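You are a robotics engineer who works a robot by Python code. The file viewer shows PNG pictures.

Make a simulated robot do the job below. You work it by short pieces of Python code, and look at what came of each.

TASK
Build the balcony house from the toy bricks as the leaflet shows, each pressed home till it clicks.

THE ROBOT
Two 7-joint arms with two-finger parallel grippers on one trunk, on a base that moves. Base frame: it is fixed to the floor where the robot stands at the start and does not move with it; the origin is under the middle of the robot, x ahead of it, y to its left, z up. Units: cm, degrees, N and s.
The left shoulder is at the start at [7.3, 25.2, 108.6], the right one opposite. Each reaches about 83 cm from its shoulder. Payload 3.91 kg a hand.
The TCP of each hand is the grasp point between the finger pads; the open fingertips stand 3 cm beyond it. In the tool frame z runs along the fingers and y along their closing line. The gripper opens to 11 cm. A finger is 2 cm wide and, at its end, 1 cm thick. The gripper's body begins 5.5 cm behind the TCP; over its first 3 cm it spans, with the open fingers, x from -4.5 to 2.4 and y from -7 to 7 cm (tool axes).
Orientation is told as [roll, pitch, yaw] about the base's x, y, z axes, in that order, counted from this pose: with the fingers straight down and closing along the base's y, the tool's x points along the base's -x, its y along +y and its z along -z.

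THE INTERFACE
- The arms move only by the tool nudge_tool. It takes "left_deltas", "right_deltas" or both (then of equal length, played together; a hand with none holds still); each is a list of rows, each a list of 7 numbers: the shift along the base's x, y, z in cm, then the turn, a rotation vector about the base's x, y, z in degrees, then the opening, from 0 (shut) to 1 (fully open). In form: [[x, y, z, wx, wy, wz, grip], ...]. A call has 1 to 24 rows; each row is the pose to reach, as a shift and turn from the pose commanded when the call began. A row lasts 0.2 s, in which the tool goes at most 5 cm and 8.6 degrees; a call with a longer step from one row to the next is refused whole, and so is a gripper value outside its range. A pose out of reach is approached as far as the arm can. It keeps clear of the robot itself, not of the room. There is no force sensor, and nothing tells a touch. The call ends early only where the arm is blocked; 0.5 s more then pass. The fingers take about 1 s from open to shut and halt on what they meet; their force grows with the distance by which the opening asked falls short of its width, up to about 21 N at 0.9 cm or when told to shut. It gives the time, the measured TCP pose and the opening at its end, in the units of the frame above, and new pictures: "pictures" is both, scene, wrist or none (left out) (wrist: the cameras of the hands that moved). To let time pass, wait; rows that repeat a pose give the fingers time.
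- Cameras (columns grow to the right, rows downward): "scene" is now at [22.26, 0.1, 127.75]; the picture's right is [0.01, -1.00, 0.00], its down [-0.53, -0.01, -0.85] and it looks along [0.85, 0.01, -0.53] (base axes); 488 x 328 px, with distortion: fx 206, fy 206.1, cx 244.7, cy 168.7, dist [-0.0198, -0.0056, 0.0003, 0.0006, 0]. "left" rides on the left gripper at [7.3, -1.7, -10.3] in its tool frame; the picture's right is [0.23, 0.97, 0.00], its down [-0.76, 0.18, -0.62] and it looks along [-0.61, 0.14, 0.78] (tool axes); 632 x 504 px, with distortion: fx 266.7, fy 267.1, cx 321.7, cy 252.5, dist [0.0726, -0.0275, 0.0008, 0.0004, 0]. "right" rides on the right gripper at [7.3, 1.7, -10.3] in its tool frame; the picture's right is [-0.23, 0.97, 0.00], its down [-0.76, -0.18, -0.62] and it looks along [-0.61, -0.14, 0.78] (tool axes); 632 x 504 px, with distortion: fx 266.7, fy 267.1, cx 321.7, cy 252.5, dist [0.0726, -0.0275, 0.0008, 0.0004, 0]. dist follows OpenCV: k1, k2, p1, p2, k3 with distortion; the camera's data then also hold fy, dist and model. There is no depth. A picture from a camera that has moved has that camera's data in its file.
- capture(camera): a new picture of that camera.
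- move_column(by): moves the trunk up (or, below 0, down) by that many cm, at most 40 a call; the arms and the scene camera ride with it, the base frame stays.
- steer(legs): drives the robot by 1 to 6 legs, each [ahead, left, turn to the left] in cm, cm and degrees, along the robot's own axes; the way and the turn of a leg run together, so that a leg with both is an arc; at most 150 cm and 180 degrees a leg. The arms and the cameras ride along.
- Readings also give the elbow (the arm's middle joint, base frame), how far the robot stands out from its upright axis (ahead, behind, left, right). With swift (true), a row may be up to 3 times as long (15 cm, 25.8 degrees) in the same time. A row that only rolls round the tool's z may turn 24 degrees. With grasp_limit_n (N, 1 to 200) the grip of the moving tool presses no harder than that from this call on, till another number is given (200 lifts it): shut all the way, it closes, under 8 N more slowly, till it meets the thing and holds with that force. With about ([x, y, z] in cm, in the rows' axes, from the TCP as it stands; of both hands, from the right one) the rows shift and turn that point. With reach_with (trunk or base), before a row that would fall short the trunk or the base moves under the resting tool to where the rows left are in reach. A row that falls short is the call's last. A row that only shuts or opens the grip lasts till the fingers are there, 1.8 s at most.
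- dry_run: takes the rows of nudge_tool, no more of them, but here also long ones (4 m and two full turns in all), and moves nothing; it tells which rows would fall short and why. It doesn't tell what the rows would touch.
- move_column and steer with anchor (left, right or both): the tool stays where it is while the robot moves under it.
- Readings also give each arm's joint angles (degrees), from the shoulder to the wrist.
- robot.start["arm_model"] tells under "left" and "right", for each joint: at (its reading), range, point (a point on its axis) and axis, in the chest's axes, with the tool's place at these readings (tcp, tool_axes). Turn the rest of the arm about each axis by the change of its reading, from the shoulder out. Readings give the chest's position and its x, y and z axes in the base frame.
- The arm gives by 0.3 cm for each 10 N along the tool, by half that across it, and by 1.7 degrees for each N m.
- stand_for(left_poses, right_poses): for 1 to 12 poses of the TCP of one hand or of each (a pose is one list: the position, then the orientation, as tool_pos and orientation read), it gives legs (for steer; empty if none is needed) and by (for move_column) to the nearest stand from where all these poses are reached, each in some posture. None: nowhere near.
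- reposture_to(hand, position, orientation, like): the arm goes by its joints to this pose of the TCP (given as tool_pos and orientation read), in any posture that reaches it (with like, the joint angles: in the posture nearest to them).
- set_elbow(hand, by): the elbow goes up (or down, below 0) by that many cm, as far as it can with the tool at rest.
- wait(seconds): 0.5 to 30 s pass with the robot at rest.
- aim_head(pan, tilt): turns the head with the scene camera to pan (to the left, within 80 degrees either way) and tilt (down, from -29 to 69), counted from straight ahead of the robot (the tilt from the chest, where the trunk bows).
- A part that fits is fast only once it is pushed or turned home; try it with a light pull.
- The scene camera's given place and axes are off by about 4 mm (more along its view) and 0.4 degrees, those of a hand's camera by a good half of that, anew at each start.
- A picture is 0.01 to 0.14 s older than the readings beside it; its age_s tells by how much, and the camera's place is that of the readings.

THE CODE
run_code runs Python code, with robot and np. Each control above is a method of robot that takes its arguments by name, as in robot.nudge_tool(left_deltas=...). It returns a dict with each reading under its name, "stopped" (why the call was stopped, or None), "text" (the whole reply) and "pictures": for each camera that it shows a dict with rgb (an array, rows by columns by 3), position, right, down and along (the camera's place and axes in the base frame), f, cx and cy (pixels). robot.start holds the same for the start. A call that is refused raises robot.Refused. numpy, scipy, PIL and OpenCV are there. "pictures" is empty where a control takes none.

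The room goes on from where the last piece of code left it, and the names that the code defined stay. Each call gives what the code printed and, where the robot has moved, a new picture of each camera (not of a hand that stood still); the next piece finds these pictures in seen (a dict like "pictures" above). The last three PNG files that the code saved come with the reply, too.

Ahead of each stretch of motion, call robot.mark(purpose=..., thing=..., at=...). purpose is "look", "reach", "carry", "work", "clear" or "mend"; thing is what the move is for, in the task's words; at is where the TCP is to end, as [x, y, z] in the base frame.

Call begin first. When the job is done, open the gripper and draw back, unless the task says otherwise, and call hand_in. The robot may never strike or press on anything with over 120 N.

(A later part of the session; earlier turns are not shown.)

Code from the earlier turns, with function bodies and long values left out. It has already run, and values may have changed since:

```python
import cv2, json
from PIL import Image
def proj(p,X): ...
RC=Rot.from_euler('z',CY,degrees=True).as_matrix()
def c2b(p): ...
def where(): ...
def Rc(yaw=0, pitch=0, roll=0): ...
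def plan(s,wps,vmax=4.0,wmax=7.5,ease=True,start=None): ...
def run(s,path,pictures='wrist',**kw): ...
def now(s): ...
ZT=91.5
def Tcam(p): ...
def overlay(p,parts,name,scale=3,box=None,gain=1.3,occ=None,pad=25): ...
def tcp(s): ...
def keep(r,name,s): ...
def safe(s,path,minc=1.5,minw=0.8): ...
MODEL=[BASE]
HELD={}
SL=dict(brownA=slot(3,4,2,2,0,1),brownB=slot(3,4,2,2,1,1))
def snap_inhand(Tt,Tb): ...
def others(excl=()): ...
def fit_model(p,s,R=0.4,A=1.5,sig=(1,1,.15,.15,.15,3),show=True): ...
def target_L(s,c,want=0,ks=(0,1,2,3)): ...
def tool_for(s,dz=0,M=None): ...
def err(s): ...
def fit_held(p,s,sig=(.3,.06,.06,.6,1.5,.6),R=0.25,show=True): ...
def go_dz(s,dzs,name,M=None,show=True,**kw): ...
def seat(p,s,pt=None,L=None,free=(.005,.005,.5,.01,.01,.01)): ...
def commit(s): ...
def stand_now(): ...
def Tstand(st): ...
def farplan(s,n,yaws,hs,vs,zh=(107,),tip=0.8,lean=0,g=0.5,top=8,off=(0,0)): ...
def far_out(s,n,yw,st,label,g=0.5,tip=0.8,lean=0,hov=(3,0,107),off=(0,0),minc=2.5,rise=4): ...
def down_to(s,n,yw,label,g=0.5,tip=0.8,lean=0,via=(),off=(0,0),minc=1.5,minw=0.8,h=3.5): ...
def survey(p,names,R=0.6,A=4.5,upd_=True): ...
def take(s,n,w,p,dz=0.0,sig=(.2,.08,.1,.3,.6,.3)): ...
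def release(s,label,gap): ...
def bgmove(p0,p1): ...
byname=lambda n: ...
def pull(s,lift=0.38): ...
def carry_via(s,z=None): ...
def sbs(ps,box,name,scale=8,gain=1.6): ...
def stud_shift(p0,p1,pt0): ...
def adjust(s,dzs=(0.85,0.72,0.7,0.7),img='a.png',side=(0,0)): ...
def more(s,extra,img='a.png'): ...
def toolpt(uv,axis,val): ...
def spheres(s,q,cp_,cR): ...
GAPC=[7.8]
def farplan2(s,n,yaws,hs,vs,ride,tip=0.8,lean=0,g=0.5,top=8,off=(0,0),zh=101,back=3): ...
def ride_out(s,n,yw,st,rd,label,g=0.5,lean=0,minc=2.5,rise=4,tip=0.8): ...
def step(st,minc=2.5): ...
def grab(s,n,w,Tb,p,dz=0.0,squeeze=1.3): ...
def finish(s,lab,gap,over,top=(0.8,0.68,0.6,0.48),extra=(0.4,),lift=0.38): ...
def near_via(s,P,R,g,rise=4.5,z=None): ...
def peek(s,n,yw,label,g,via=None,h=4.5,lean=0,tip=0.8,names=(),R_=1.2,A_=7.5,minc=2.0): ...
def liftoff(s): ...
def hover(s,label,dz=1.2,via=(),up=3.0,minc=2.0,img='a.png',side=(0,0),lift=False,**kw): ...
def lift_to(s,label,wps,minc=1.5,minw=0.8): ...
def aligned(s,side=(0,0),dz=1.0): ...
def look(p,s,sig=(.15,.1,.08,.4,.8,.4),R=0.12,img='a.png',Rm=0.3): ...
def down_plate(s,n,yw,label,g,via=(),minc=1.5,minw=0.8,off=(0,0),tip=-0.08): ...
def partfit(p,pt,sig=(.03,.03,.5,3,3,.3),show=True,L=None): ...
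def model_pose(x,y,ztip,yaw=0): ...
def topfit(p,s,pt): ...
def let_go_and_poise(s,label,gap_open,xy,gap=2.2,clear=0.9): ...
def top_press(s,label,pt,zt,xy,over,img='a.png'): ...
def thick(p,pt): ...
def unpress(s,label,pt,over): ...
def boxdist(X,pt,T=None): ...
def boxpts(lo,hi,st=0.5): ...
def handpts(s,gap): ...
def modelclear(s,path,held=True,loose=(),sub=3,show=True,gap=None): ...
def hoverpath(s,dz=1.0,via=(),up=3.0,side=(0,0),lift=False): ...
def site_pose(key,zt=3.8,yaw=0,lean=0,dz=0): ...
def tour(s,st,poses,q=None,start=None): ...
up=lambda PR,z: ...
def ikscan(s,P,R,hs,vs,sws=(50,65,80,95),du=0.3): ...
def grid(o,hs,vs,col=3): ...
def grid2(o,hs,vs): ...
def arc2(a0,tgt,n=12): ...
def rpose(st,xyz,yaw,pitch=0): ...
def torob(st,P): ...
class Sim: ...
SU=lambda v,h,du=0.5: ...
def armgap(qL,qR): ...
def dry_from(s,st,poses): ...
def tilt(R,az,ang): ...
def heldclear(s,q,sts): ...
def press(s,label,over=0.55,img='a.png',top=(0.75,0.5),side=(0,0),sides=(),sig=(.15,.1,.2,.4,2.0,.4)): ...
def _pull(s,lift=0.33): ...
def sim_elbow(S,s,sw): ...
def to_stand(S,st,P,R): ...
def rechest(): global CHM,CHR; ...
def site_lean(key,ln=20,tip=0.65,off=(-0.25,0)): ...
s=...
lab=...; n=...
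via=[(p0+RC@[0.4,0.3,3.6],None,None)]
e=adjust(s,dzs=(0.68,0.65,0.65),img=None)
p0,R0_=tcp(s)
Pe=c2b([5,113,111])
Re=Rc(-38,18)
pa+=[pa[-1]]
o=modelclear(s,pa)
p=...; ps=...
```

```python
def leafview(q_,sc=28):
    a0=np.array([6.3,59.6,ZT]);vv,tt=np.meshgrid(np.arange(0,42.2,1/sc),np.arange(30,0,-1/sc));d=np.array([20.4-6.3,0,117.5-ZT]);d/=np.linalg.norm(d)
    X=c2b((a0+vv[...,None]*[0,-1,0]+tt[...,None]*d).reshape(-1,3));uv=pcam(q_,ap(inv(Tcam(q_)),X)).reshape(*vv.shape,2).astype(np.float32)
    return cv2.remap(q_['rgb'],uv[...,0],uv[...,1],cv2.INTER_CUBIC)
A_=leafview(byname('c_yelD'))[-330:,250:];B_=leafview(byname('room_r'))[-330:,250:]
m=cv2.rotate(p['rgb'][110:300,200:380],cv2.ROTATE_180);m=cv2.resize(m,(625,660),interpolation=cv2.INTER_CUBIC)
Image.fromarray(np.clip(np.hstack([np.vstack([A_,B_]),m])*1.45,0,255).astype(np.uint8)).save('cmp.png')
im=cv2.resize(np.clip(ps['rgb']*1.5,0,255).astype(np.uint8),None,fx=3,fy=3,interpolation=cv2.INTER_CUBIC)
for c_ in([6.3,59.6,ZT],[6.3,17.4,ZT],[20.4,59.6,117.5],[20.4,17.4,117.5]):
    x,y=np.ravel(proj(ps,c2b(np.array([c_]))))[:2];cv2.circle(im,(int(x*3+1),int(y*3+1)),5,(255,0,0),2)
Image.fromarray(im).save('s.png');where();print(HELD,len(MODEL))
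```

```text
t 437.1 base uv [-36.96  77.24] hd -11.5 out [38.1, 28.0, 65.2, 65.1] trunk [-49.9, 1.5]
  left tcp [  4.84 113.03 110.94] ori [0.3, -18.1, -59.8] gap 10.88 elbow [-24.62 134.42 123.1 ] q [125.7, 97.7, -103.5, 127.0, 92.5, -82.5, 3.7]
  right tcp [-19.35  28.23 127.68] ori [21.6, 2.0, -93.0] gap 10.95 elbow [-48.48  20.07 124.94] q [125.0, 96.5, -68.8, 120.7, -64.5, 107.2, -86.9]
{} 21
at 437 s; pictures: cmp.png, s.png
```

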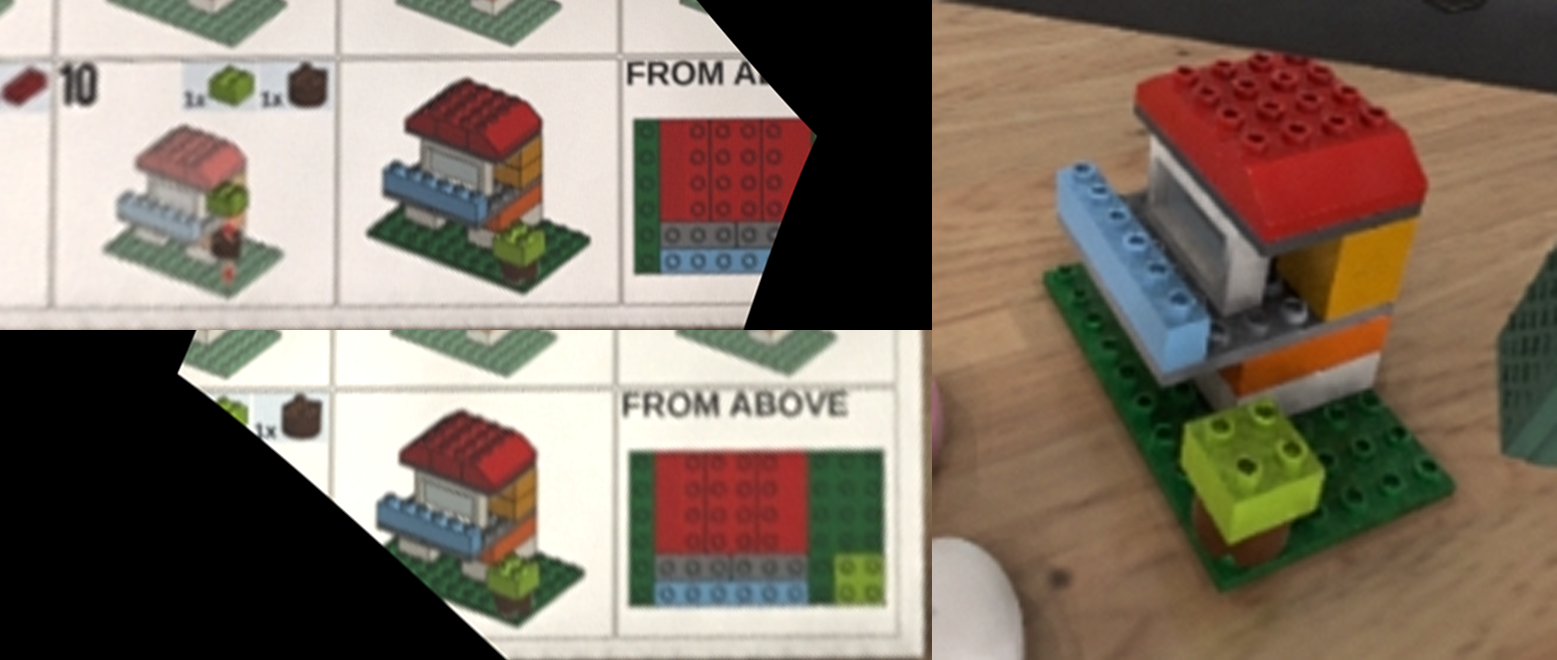

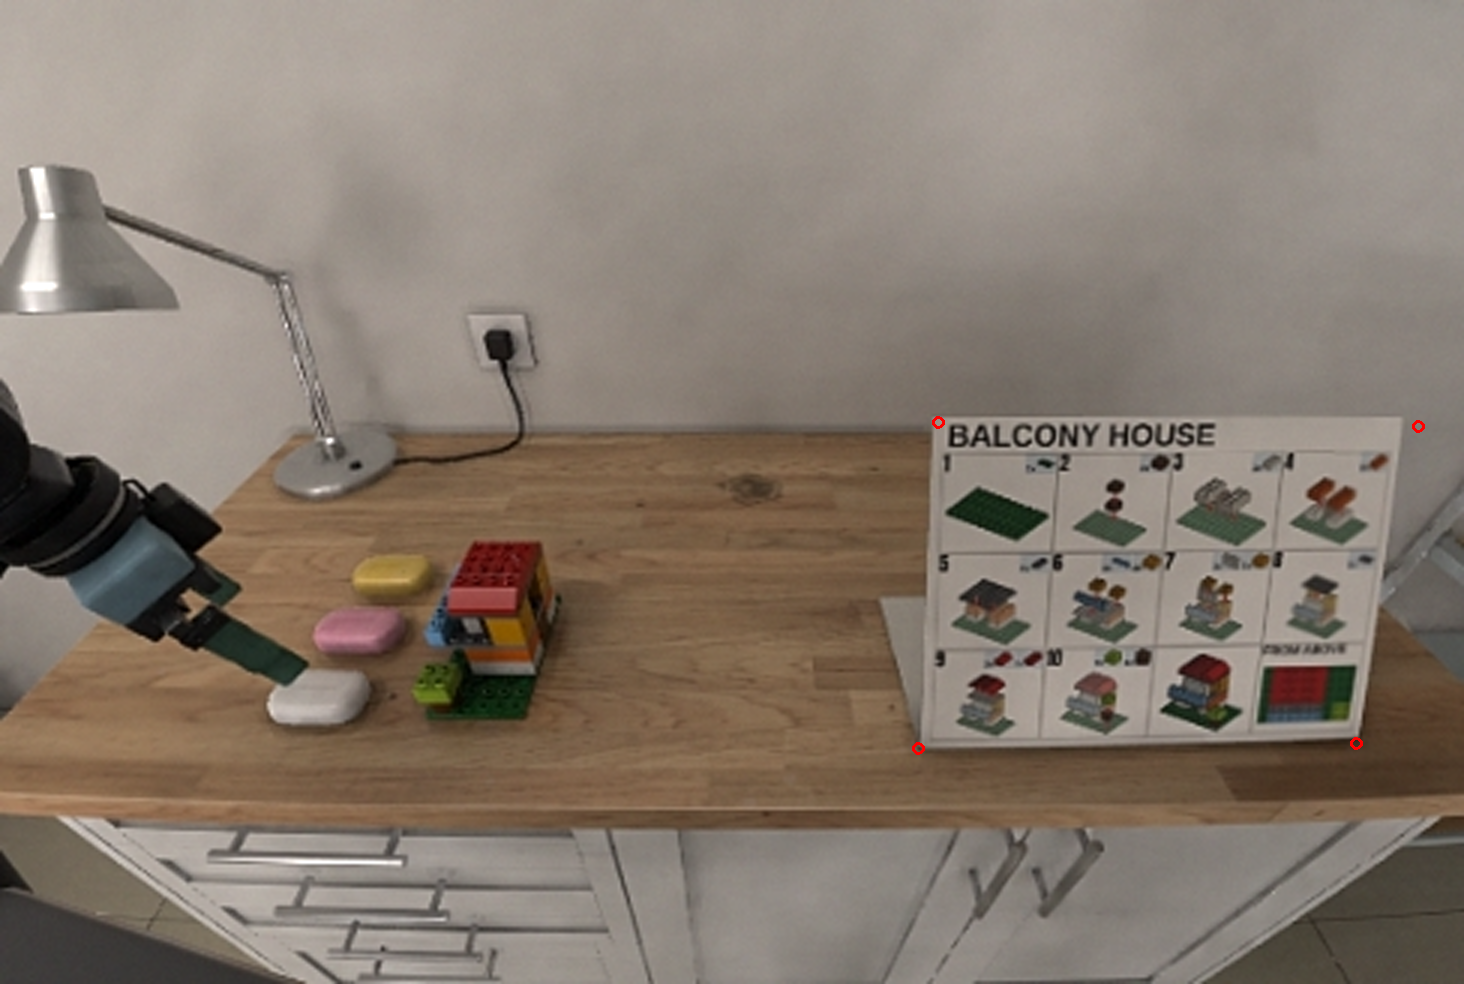

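Request:
hand_in()

```text
Handed in.
```

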